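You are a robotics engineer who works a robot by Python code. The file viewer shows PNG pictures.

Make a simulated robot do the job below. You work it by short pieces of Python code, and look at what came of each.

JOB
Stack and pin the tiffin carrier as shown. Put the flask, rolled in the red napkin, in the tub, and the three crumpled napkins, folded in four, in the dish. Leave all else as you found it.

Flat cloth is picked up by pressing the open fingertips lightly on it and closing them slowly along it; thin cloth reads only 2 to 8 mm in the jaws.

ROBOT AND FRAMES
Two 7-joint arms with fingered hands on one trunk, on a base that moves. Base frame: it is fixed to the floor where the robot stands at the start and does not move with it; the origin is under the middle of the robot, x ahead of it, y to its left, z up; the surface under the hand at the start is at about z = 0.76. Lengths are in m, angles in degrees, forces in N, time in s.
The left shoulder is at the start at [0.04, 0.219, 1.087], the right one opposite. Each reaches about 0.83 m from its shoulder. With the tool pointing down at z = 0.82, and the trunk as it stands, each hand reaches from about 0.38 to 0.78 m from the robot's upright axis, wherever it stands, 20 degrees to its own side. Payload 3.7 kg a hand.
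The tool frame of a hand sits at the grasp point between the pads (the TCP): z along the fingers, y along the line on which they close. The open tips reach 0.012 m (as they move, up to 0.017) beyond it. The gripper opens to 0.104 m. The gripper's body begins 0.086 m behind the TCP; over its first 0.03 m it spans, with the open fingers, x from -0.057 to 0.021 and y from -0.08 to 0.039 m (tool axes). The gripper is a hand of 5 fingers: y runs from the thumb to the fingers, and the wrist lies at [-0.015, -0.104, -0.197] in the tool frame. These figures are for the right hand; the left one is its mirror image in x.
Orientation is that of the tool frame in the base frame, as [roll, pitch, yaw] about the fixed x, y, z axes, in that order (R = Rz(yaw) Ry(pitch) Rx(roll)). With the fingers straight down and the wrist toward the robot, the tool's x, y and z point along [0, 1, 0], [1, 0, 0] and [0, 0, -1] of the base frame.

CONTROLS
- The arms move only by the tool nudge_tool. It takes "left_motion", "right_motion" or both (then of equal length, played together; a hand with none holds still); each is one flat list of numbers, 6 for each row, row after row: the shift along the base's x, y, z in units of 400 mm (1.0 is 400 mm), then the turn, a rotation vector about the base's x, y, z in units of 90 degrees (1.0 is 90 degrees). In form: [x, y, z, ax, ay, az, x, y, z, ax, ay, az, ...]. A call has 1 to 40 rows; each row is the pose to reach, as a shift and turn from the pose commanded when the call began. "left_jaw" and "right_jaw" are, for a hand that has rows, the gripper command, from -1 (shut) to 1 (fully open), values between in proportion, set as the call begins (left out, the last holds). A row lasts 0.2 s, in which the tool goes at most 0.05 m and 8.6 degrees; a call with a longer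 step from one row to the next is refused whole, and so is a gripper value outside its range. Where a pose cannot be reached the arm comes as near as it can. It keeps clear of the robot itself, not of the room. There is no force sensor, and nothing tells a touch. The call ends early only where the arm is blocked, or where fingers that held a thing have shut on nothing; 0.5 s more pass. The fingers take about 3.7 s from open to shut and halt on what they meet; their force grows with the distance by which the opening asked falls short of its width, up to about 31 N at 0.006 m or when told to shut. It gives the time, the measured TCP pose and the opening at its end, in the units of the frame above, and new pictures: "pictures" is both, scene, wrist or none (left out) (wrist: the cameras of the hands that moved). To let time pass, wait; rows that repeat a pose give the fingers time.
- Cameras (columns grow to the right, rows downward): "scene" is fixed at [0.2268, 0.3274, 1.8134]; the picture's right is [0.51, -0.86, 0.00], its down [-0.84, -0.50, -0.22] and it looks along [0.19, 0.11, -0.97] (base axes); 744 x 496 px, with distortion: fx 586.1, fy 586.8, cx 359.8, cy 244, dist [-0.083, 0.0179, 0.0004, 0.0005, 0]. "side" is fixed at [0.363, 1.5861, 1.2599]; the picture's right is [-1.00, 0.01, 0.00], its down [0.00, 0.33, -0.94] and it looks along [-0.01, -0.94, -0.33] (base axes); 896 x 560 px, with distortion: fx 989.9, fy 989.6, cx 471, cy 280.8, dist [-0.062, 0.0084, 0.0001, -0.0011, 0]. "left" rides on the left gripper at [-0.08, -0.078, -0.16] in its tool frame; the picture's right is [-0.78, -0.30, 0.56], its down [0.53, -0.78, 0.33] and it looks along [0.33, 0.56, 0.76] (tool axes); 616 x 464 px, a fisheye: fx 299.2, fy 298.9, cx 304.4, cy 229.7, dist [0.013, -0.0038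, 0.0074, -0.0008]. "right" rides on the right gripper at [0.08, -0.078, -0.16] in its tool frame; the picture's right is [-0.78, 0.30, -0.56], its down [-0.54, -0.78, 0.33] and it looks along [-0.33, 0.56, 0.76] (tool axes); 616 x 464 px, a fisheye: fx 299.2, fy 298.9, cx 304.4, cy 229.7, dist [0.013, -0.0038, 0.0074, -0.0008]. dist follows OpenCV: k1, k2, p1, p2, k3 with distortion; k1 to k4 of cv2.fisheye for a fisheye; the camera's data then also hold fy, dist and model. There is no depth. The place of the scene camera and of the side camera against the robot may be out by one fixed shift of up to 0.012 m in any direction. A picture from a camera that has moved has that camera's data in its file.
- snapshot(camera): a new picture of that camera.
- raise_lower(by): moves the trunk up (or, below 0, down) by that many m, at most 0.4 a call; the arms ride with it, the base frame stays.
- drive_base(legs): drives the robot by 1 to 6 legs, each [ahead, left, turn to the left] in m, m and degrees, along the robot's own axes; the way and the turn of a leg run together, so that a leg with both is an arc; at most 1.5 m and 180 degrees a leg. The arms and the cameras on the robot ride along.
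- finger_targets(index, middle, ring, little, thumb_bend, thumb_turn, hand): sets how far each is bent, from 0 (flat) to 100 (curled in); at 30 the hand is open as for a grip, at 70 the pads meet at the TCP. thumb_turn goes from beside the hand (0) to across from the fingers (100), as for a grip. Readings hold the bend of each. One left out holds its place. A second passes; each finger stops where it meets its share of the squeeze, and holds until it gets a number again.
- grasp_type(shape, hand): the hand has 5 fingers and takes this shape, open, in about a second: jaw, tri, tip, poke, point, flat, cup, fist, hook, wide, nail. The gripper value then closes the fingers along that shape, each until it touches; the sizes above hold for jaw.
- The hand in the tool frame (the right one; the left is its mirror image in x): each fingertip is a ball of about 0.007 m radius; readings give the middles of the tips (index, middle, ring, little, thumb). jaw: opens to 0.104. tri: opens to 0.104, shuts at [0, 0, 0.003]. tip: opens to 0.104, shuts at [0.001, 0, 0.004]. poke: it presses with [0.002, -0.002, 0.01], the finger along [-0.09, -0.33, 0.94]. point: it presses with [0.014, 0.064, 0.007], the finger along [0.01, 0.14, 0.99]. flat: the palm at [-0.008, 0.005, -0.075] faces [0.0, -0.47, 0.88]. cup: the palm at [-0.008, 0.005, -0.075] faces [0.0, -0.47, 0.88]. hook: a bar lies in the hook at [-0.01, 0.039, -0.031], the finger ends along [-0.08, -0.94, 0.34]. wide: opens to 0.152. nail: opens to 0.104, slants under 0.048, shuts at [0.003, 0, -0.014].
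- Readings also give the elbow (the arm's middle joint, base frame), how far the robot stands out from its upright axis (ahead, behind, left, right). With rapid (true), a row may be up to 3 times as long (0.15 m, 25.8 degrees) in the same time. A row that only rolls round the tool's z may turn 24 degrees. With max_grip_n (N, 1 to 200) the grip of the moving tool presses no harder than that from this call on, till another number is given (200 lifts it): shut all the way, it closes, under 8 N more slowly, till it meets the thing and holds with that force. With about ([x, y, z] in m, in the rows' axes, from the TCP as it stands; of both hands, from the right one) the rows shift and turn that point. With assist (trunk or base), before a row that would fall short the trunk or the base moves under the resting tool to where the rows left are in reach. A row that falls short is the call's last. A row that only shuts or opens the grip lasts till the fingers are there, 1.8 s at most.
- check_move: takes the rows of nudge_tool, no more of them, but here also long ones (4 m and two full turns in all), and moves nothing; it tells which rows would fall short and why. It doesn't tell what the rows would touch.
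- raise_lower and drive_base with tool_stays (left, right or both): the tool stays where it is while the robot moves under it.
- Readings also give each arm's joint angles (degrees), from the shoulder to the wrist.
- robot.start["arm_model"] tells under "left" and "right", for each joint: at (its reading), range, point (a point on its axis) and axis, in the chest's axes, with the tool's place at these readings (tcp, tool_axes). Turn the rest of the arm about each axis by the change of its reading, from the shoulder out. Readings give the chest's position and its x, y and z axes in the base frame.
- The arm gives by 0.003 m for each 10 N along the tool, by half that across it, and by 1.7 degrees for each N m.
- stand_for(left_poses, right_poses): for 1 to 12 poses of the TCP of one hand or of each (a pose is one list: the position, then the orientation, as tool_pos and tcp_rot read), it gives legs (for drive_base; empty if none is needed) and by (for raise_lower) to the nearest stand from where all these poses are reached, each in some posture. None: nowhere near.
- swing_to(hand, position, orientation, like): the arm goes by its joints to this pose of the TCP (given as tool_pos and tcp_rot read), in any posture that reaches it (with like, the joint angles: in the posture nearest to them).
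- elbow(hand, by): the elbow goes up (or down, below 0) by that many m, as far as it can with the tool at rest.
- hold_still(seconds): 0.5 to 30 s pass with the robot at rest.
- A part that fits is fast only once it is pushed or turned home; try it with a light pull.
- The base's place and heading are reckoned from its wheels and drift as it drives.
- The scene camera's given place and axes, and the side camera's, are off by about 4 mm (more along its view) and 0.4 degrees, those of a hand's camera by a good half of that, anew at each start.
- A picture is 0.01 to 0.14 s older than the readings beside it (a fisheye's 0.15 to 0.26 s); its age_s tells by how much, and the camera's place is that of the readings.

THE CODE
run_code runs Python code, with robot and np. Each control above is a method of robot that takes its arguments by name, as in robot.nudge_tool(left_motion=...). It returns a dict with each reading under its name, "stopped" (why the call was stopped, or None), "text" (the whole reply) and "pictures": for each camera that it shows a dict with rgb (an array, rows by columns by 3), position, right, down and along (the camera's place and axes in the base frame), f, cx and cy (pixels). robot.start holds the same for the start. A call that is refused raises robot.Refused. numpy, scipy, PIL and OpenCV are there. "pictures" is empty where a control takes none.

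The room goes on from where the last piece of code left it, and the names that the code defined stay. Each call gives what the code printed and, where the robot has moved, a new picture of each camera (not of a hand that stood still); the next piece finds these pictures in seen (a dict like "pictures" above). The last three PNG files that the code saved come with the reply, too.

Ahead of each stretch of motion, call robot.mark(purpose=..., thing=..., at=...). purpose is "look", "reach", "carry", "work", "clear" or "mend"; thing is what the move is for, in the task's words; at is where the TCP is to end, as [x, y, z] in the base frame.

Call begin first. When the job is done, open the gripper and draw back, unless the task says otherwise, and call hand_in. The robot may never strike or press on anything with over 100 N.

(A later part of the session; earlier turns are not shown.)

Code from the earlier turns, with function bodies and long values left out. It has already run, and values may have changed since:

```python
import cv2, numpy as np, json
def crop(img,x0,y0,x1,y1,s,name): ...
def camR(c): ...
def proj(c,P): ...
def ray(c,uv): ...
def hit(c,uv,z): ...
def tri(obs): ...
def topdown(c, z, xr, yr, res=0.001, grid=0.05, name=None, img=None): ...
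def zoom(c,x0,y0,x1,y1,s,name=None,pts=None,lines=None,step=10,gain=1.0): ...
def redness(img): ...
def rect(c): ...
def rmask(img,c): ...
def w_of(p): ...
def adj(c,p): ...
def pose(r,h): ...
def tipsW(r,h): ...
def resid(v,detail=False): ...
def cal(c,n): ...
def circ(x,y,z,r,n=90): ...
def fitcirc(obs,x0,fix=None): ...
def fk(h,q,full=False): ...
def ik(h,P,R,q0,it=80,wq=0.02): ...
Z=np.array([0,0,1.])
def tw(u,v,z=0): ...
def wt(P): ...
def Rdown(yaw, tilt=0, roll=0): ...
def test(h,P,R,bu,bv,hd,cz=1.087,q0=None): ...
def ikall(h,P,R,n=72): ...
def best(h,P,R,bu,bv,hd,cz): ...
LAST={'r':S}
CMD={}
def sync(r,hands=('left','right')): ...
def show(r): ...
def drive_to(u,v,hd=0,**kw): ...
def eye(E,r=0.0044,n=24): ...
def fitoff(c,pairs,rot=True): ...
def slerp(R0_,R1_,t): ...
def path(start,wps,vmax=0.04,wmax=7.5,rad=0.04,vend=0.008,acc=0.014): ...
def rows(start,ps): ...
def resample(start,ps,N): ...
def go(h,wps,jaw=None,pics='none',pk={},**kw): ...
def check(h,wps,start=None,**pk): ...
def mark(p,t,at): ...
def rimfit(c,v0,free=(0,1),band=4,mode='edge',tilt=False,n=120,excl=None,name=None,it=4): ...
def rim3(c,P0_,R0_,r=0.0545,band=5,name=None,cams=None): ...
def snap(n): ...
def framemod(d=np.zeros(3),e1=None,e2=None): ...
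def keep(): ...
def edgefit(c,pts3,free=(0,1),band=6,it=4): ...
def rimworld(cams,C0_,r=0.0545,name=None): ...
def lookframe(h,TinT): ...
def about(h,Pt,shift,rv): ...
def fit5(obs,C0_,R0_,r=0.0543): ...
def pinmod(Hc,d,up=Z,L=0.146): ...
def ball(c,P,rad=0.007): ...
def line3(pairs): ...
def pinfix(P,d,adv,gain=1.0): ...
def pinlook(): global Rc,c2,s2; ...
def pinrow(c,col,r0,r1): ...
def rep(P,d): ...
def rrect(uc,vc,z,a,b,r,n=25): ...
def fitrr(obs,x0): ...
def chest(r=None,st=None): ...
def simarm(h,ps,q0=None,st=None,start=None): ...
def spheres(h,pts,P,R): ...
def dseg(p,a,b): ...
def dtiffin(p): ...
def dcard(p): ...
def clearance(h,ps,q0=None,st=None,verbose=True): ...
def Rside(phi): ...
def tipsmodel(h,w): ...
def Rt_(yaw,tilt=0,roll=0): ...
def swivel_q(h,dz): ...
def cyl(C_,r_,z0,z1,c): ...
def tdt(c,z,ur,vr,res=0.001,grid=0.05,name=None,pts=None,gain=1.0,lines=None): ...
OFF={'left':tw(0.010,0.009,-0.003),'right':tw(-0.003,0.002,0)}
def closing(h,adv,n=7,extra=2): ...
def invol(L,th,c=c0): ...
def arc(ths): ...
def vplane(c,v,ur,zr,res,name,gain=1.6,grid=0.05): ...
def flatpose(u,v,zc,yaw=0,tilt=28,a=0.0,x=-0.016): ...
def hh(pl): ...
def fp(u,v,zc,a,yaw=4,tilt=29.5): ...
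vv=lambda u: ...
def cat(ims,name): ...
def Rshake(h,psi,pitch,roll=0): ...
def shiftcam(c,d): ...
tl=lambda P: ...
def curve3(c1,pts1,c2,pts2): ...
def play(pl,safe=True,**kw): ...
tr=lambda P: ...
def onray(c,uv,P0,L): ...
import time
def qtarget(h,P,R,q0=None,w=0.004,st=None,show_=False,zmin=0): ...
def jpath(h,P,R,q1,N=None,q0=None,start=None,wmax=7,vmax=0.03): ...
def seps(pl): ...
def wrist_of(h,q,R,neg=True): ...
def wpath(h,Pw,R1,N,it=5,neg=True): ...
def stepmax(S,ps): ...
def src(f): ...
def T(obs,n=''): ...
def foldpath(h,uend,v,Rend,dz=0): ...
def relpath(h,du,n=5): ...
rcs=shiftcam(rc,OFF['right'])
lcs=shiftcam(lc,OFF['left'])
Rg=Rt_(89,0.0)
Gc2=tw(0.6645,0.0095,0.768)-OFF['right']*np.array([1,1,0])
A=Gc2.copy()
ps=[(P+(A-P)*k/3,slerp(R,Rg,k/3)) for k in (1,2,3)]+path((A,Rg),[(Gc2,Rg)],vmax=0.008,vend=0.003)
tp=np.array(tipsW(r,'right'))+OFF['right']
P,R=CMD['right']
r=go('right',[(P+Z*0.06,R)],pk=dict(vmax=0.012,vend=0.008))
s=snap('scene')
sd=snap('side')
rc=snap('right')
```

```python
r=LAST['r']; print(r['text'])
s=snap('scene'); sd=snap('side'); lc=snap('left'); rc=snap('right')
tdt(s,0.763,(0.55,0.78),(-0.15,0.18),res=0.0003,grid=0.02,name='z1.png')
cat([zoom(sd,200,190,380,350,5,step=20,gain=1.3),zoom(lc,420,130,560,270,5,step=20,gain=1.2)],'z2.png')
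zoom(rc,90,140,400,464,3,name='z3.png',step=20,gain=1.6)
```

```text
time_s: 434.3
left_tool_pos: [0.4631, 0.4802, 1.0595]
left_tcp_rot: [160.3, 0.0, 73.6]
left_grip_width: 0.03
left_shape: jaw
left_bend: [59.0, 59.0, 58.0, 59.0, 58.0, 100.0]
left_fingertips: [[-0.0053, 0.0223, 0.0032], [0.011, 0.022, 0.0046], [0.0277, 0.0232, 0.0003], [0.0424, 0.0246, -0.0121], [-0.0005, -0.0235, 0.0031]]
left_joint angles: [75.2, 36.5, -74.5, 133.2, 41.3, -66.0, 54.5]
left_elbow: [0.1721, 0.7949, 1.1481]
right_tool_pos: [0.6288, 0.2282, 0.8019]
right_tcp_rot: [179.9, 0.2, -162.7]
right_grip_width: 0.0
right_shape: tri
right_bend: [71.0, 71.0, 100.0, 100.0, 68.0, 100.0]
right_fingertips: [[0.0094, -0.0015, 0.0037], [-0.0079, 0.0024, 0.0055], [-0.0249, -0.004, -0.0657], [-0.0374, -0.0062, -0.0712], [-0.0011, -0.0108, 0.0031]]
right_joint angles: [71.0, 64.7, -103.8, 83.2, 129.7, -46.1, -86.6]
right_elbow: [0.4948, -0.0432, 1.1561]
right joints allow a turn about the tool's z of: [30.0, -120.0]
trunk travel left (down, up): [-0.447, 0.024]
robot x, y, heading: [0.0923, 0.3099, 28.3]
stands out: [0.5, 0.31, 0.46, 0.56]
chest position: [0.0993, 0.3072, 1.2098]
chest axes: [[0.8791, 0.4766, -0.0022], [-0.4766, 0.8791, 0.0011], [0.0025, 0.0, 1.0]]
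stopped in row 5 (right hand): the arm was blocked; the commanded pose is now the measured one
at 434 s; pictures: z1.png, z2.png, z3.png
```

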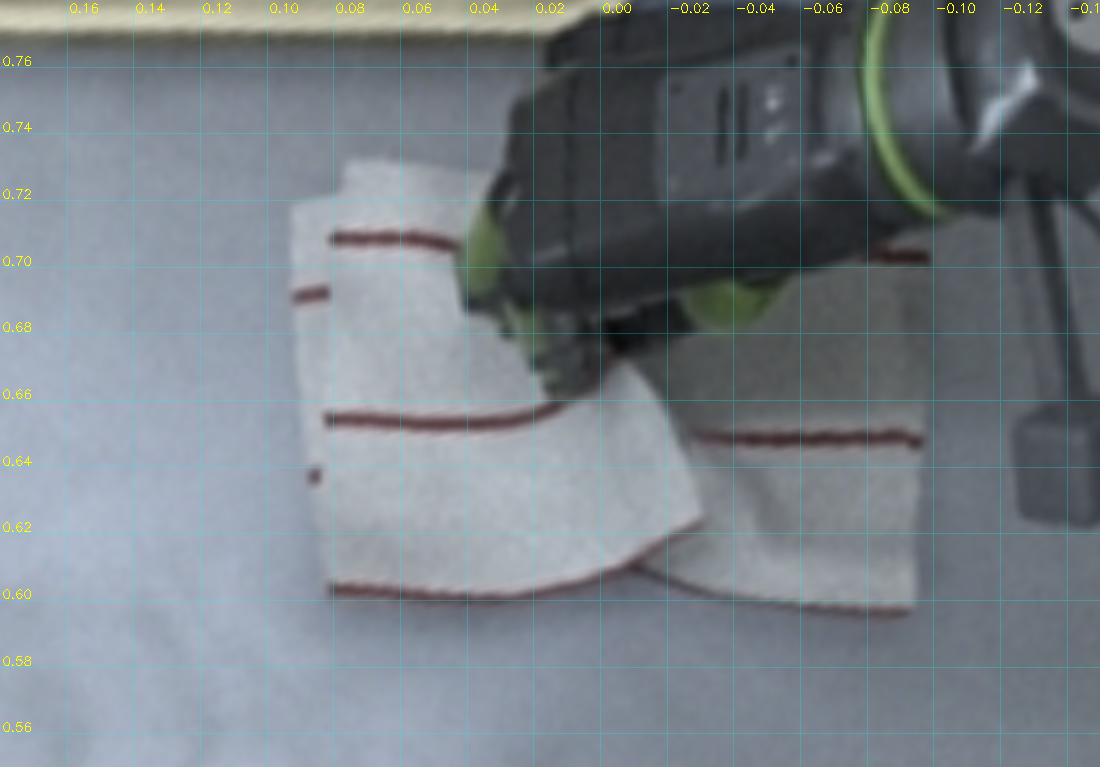

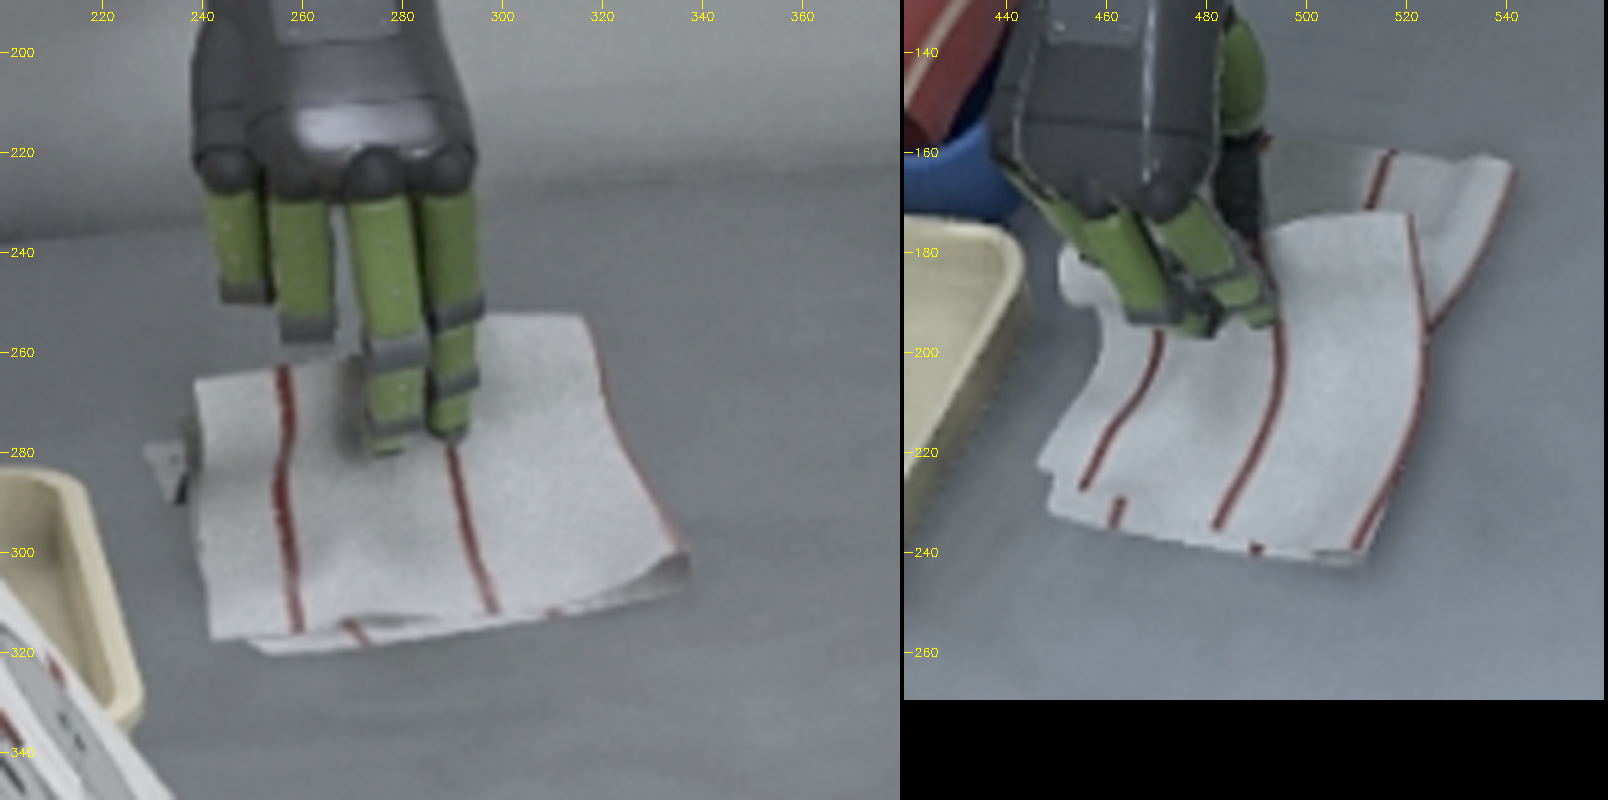

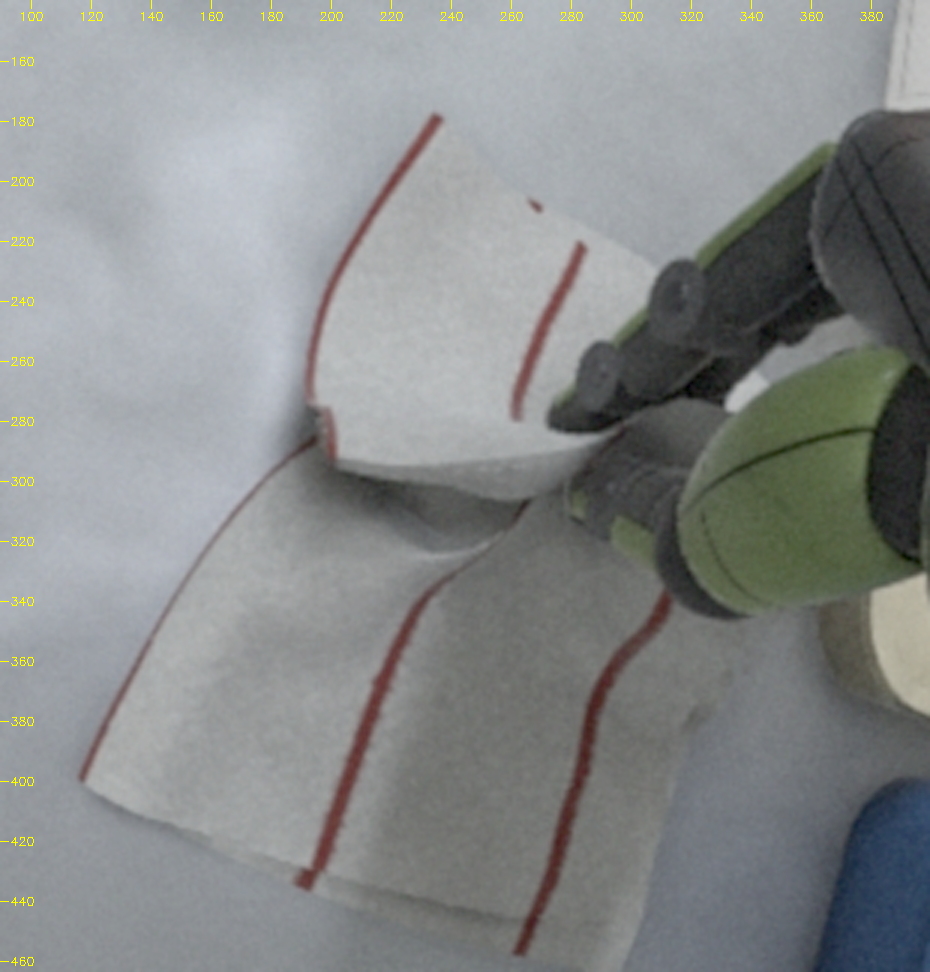

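```python
P,R=CMD['right']
Rg=Rt_(89,0.0)
Pt=P.copy(); Pt[2]=0.905
mark('work','white napkin (second fold)',Pt)
r=go('right',[(Pt,Rg)],pk=dict(vmax=0.014,vend=0.005))
print(r['right_fingertips'])
time.sleep(0.6)
s=snap('scene'); sd=snap('side'); lc=snap('left'); rc=snap('right')
rcs=shiftcam(rc,OFF['right']); lcs=shiftcam(lc,OFF['left'])
cat([zoom(sd,200,150,380,330,5,step=20,gain=1.3),zoom(lc,420,90,570,250,5,step=20,gain=1.2)],'z2.png')
zoom(rc,140,180,400,440,4,name='z3.png',step=20,gain=1.6)
zoom(s,470,160,590,270,8,name='z1.png',step=10)
```

```text
t=436.3 stopped=None base=[0.0923, 0.3099, 28.3] chest z=1.209
  left [0.4629, 0.4804, 1.0595] [160.2, 0.0, 73.6] w=0.0300 jaw q [75, 36, -74, 133, 42, -66, 54] elbow(uvz) [0.41 0.7  1.15]
  right [0.6289, 0.2289, 0.9053] [179.8, 0.2, -162.8] w=0.0000 tri q [85, 72, -103, 93, 125, -56, -74] elbow(uvz) [ 0.43 -0.22  1.19]
[[0.0094, -0.0015, 0.0037], [-0.0079, 0.0024, 0.0055], [-0.0249, -0.004, -0.0657], [-0.0374, -0.0062, -0.0712], [-0.0011, -0.0108, 0.0031]]
at 438 s; pictures: scene, right, side, z2.png, z3.png, z1.png
```

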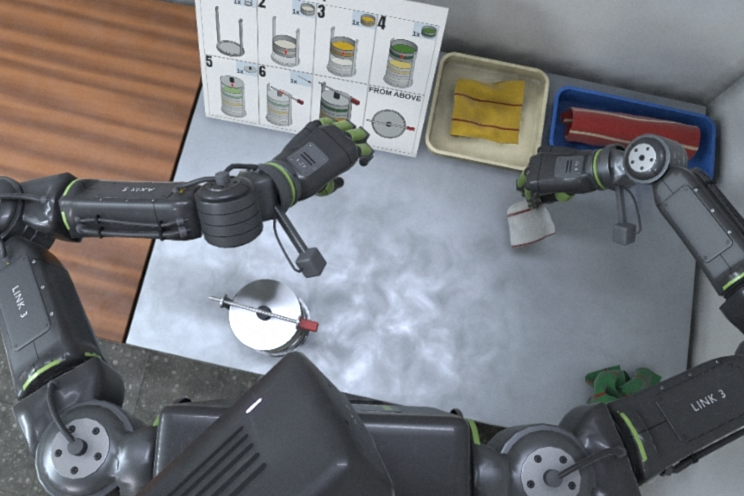

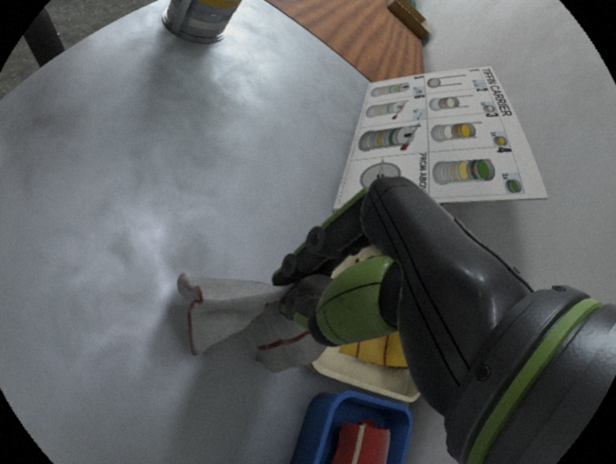

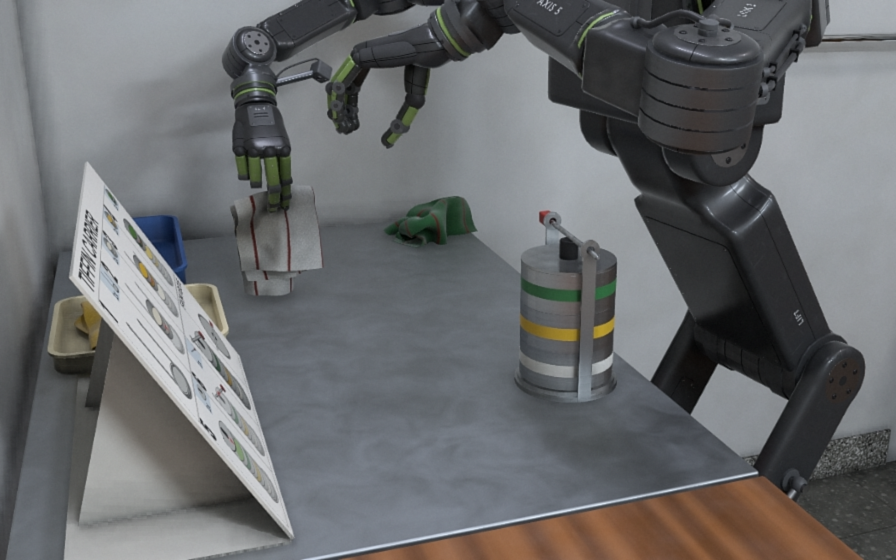

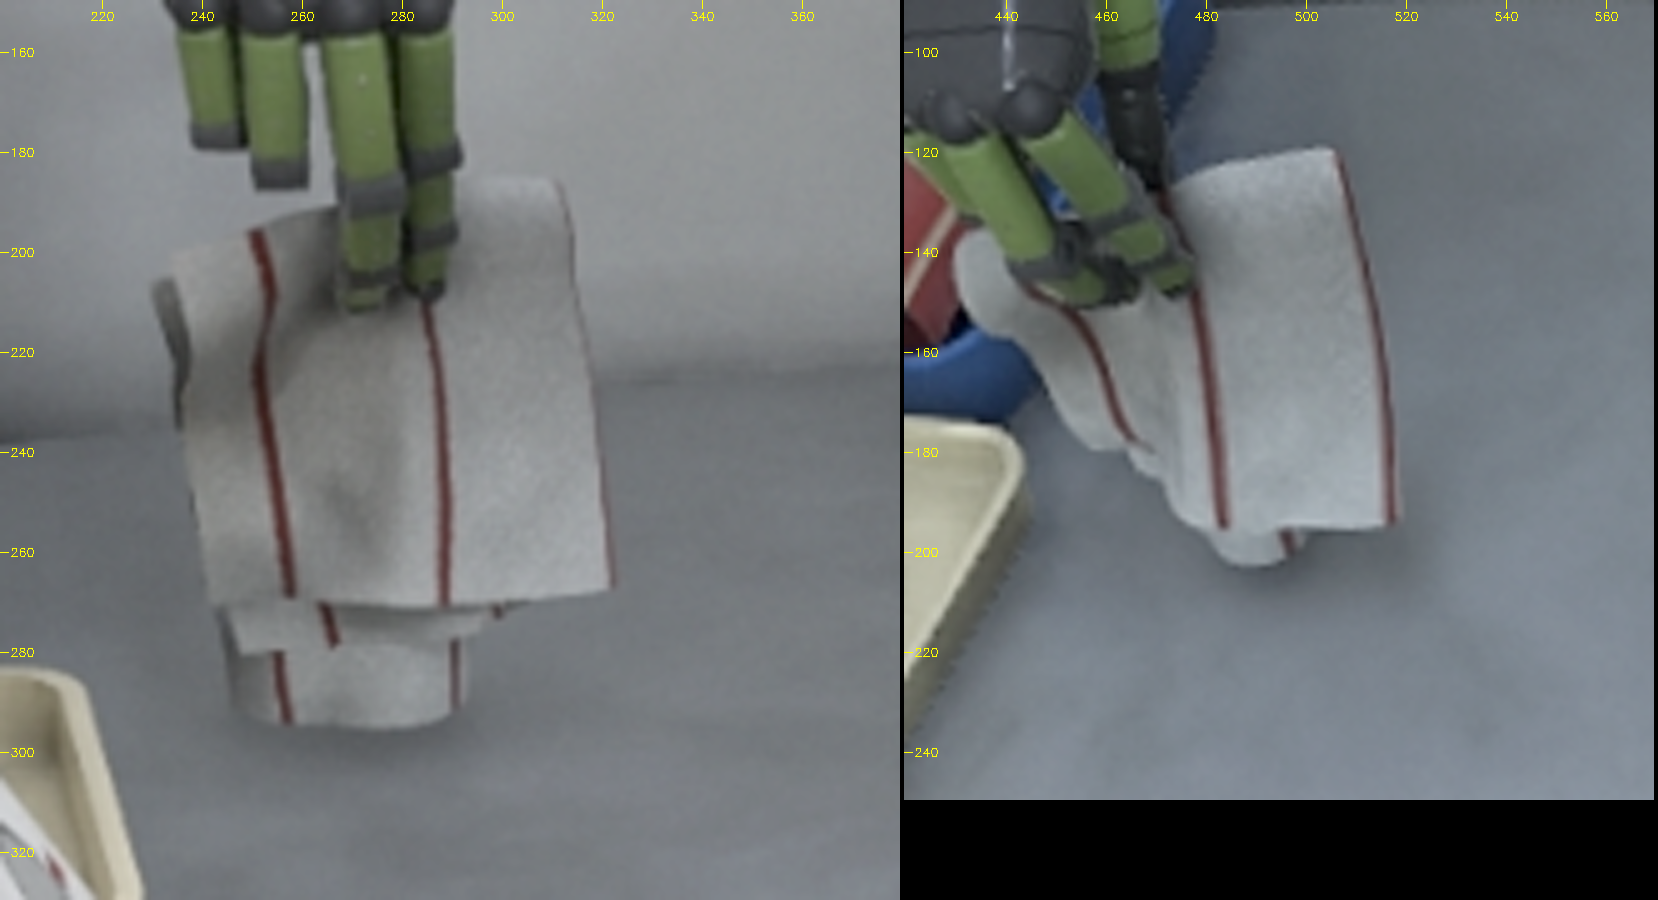

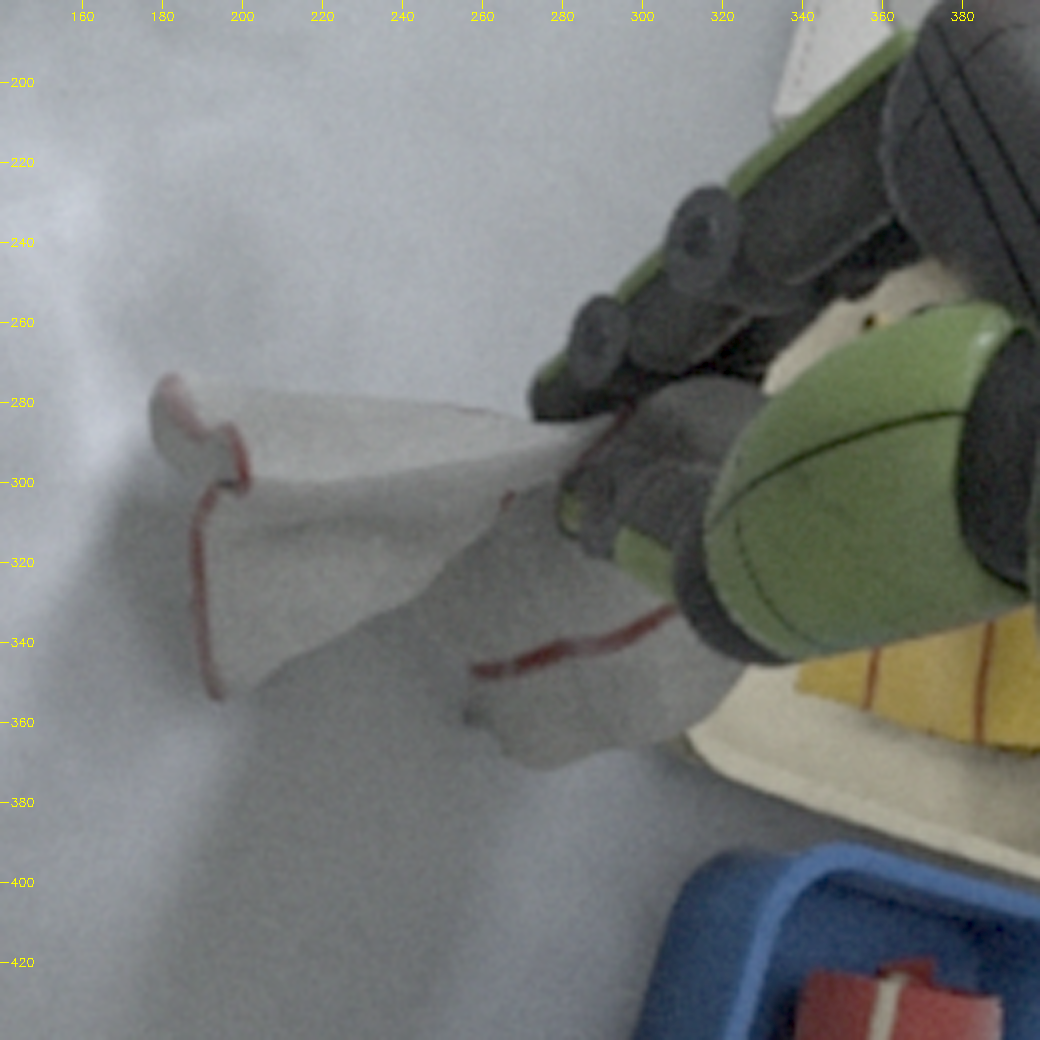

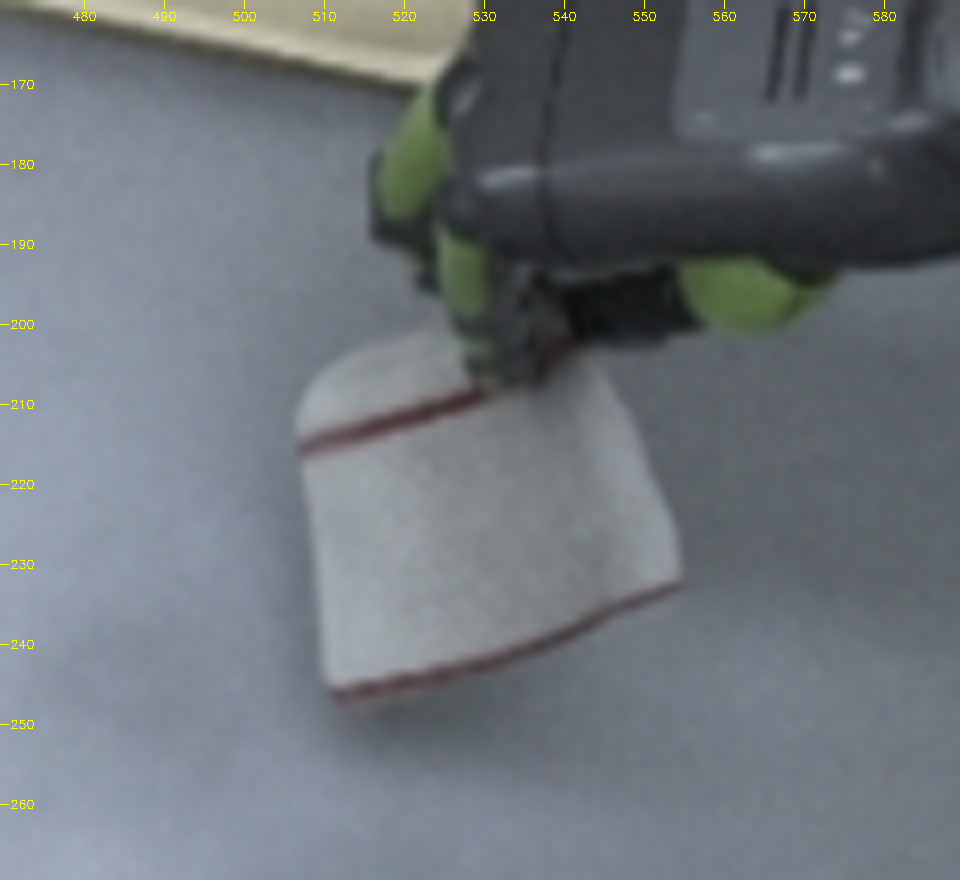

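```python
T([(s,(507,215.5)),(sd,(288.5,270.5)),(lcs,(483.5,195))],'short half, stripe 2 end')
T([(s,(510.5,246)),(sd,(322,267)),(lcs,(517,194.5)),(rcs,(183,274))],'short half, crease end')
T([(s,(555,232)),(sd,(311,186)),(lcs,(506,120))],'apex at crease')
T([(sd,(290.5,291)),(lcs,(497,200))],'long half inner stripe 4 end')
T([(sd,(257,294)),(rcs,(258,347))],'long half stripe end far')
print(wt(hit(rcs,(194,354),0.79)),wt(hit(rcs,(194,354),0.80)),proj(sd,hit(rcs,(194,354),0.79)),proj(s,hit(rcs,(194,354),0.79)))
print(wt(CMD['right'][0]+OFF['right']))
```

```text
short half, stripe 2 end [0.6583 0.0359 0.8089] [[0.4, 0.4], [-0.2, -0.5], [-0.3, 0.7]]
short half, crease end [0.6059 0.0186 0.8021] [[1.2, 0.5], [0.5, 0.0], [-0.6, 0.7], [0.9, -0.7]]
apex at crease [ 0.6104 -0.0225  0.9151] [[-0.3, 1.2], [-0.9, -0.5], [-0.4, 0.2]]
long half inner stripe 4 end [0.653  0.0079 0.7668] [[0.1, 0.1], [-0.1, -0.1]]
long half stripe end far [ 0.7066 -0.0036  0.7668] [[-4.3, -1.3], [-5.1, -3.3]]
[ 0.6469 -0.0409  0.79  ] [ 0.6445 -0.0416  0.8   ] [288.4131 265.7115] [545.0977 233.0278]
[0.6647 0.0171 0.905 ]
at 438 s; pictures: none, as the robot has not moved
```

```python
P,R=CMD['right']; u0=wt(P)[0]
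mark('mend','white napkin (lay the strip out again)',tw(u0,0.145,0.778))
r=go('right',[(tw(u0,0.035,0.897),Rt_(89,5)),(tw(u0,0.085,0.874),Rt_(89,18))],pk=dict(vmax=0.011,vend=0.004,rad=0.015))
time.sleep(0.4)
def look4():
    global s,sd,lc,rc,rcs,lcs
    s=snap('scene'); sd=snap('side'); lc=snap('left'); rc=snap('right')
    rcs=shiftcam(rc,OFF['right']); lcs=shiftcam(lc,OFF['left'])
look4()
cat([zoom(sd,200,170,380,350,4,step=20,gain=1.3),zoom(lc,400,110,570,290,4,step=20,gain=1.2)],'z2.png')
zoom(rc,100,180,400,464,3.4,name='z3.png',step=20,gain=1.6)
zoom(s,430,150,570,270,8,name='z1.png',step=10)
```

```text
t=439.3 stopped=None base=[0.0923, 0.3099, 28.3] chest z=1.209
  left [0.4631, 0.4803, 1.0594] [160.3, 0.0, 73.6] w=0.0300 jaw q [75, 36, -74, 133, 41, -66, 54] elbow(uvz) [0.41 0.7  1.15]
  right [0.6082, 0.2917, 0.8738] [162.0, 0.0, -162.5] w=0.0000 tri q [69, 67, -95, 88, 146, -49, -94] elbow(uvz) [ 0.45 -0.2   1.16]
at 440 s; pictures: scene, right, side, z2.png, z3.png, z1.png
```

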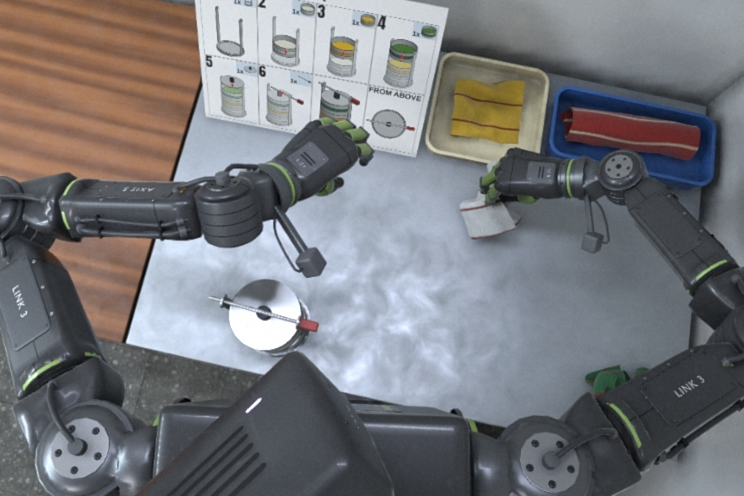

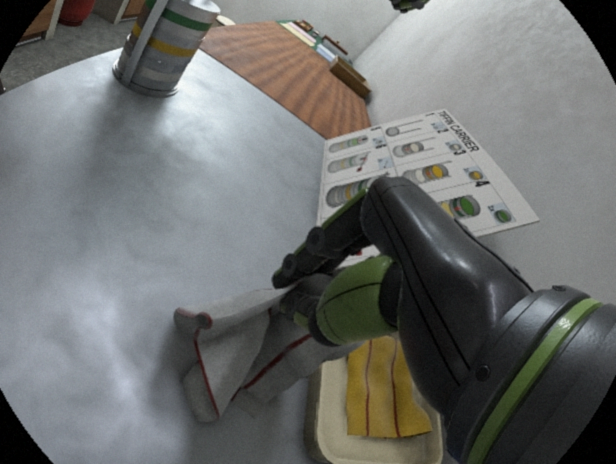

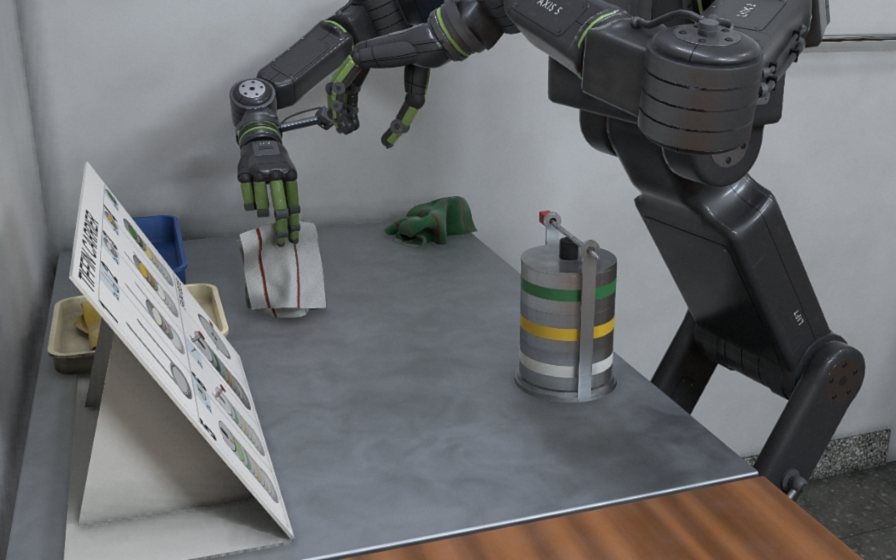

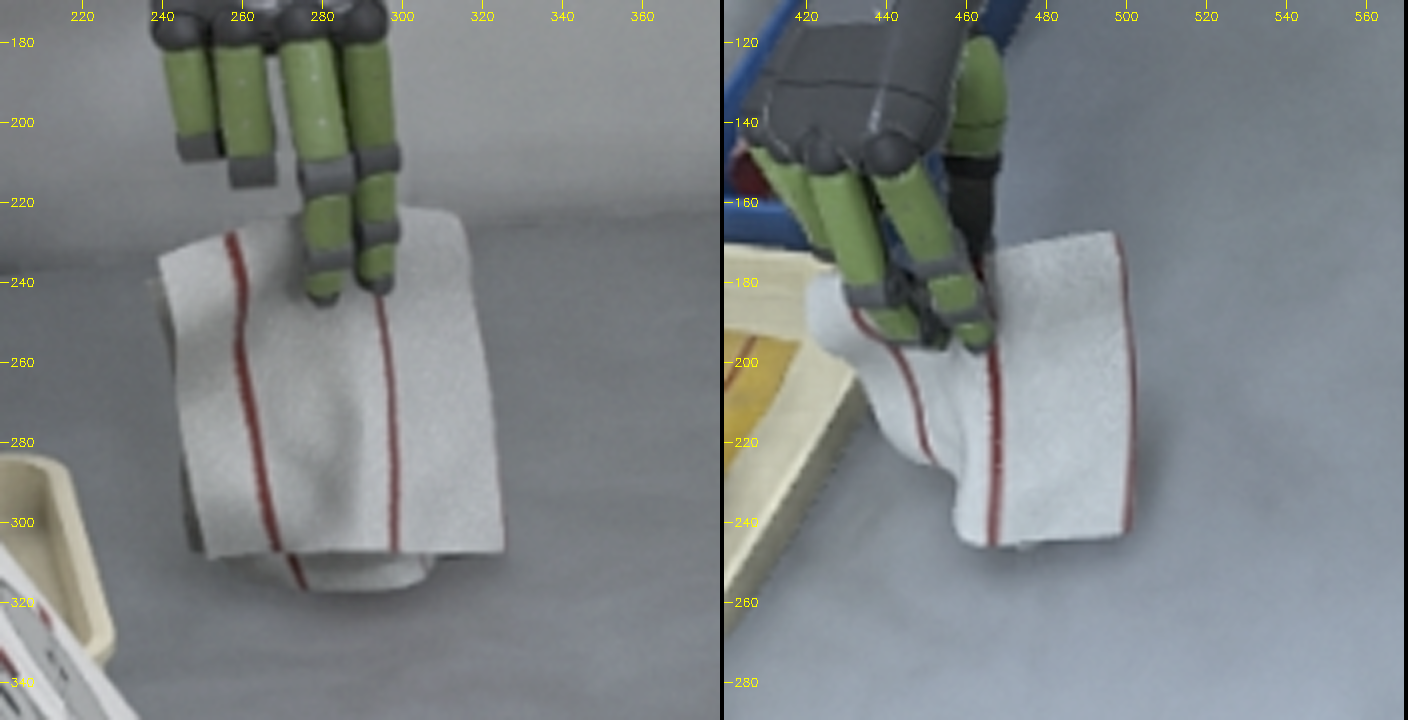

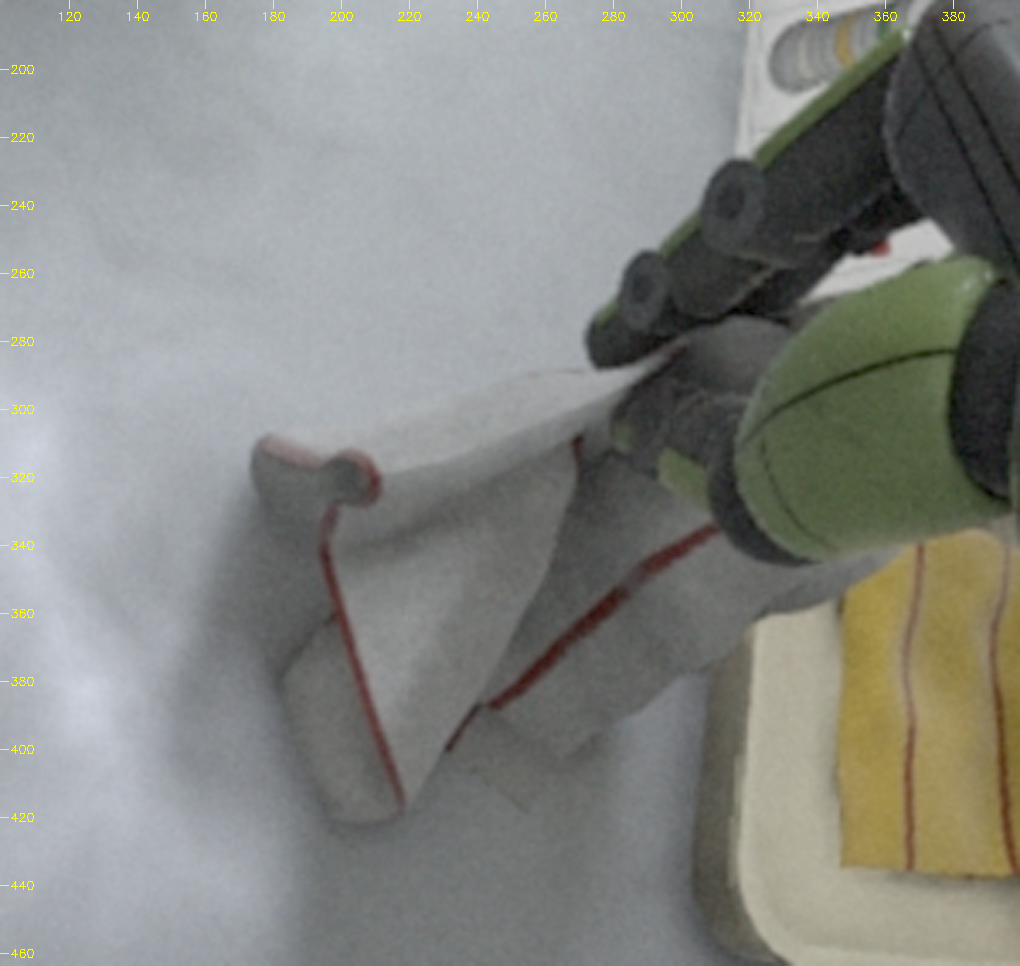

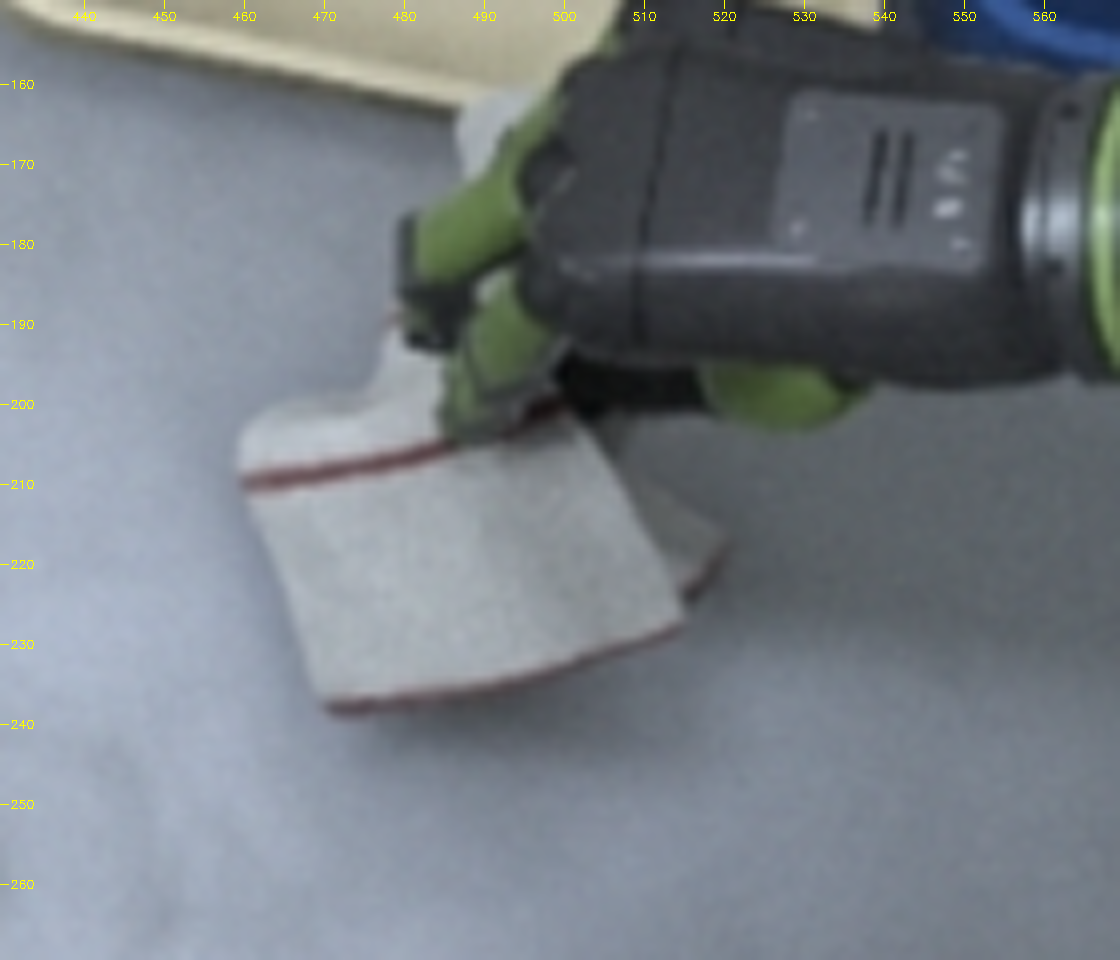

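```python
T([(s,(520.5,217.5)),(rcs,(217.5,417))],'long half crease end')
T([(s,(514.5,227.5)),(rcs,(209,322)),(lcs,(498,168))],'apex at crease')
T([(s,(470,238)),(rcs,(177,310)),(lcs,(500.5,242.5)),(sd,(325.5,307))],'short crease end')
T([(s,(460,210)),(lcs,(466.5,245.5)),(sd,(298,307))],'short stripe2 end')
for uv in ((183,380),(198,420),(231,400),(254,418),(266,401),(244,387)): print(uv,wt(hit(rcs,uv,0.762)).round(3),wt(hit(rcs,uv,0.775)).round(3))
for uv in ((275,316),(300,316),(308,310)): print(uv,wt(hit(sd,uv,0.761)).round(3))
print(wt(CMD['right'][0]+OFF['right']))
```

```text
long half crease end [0.6684 0.0068 0.7854] [[0.0, -0.1], [-0.3, -0.1]]
apex at crease [0.6182 0.0323 0.8722] [[0.7, 1.0], [2.6, -0.6], [-0.4, 0.6]]
short crease end [0.6162 0.0872 0.7648] [[1.2, 0.3], [1.2, -1.2], [-0.3, 0.3], [0.5, 0.6]]
short stripe2 end [0.6601 0.1182 0.7827] [[0.3, 0.1], [-0.1, 0.5], [-0.1, -0.3]]
(183, 380) [0.642 0.031 0.762] [0.638 0.027 0.775]
(198, 420) [0.663 0.004 0.762] [0.658 0.001 0.775]
(231, 400) [0.686 0.03  0.762] [0.681 0.027 0.775]
(254, 418) [0.711 0.021 0.762] [0.704 0.018 0.775]
(266, 401) [0.72  0.041 0.762] [0.713 0.036 0.775]
(244, 387) [0.696 0.046 0.762] [0.69  0.042 0.775]
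(275, 316) [0.688 0.086 0.761]
(300, 316) [0.655 0.098 0.761]
(308, 310) [0.64  0.078 0.761]
[0.6647 0.084  0.874 ]
at 440 s; pictures: none, as the robot has not moved
```

```python
r=go('right',[(tw(u0,0.078,0.853),Rt_(89,20)),(tw(u0,0.058,0.812),Rt_(89,20))],pk=dict(vmax=0.010,vend=0.004,rad=0.015))
time.sleep(0.4)
look4()
cat([zoom(sd,200,190,380,370,4,step=20,gain=1.3),zoom(lc,400,130,570,310,4,step=20,gain=1.2)],'z2.png')
zoom(rc,100,180,400,464,3.4,name='z3.png',step=20,gain=1.6)
zoom(s,430,150,570,270,8,name='z1.png',step=10)
```

```text
t=442.4 stopped=None base=[0.0923, 0.3099, 28.3] chest z=1.210
  left [0.4631, 0.4803, 1.0595] [160.2, 0.0, 73.6] w=0.0300 jaw q [75, 36, -74, 133, 41, -66, 54] elbow(uvz) [0.41 0.7  1.15]
  right [0.6167, 0.2655, 0.8126] [160.2, -0.1, -162.5] w=0.0000 tri q [52, 63, -82, 76, 147, -54, -105] elbow(uvz) [ 0.44 -0.19  1.11]
at 442 s; pictures: scene, right, side, z2.png, z3.png, z1.png
```

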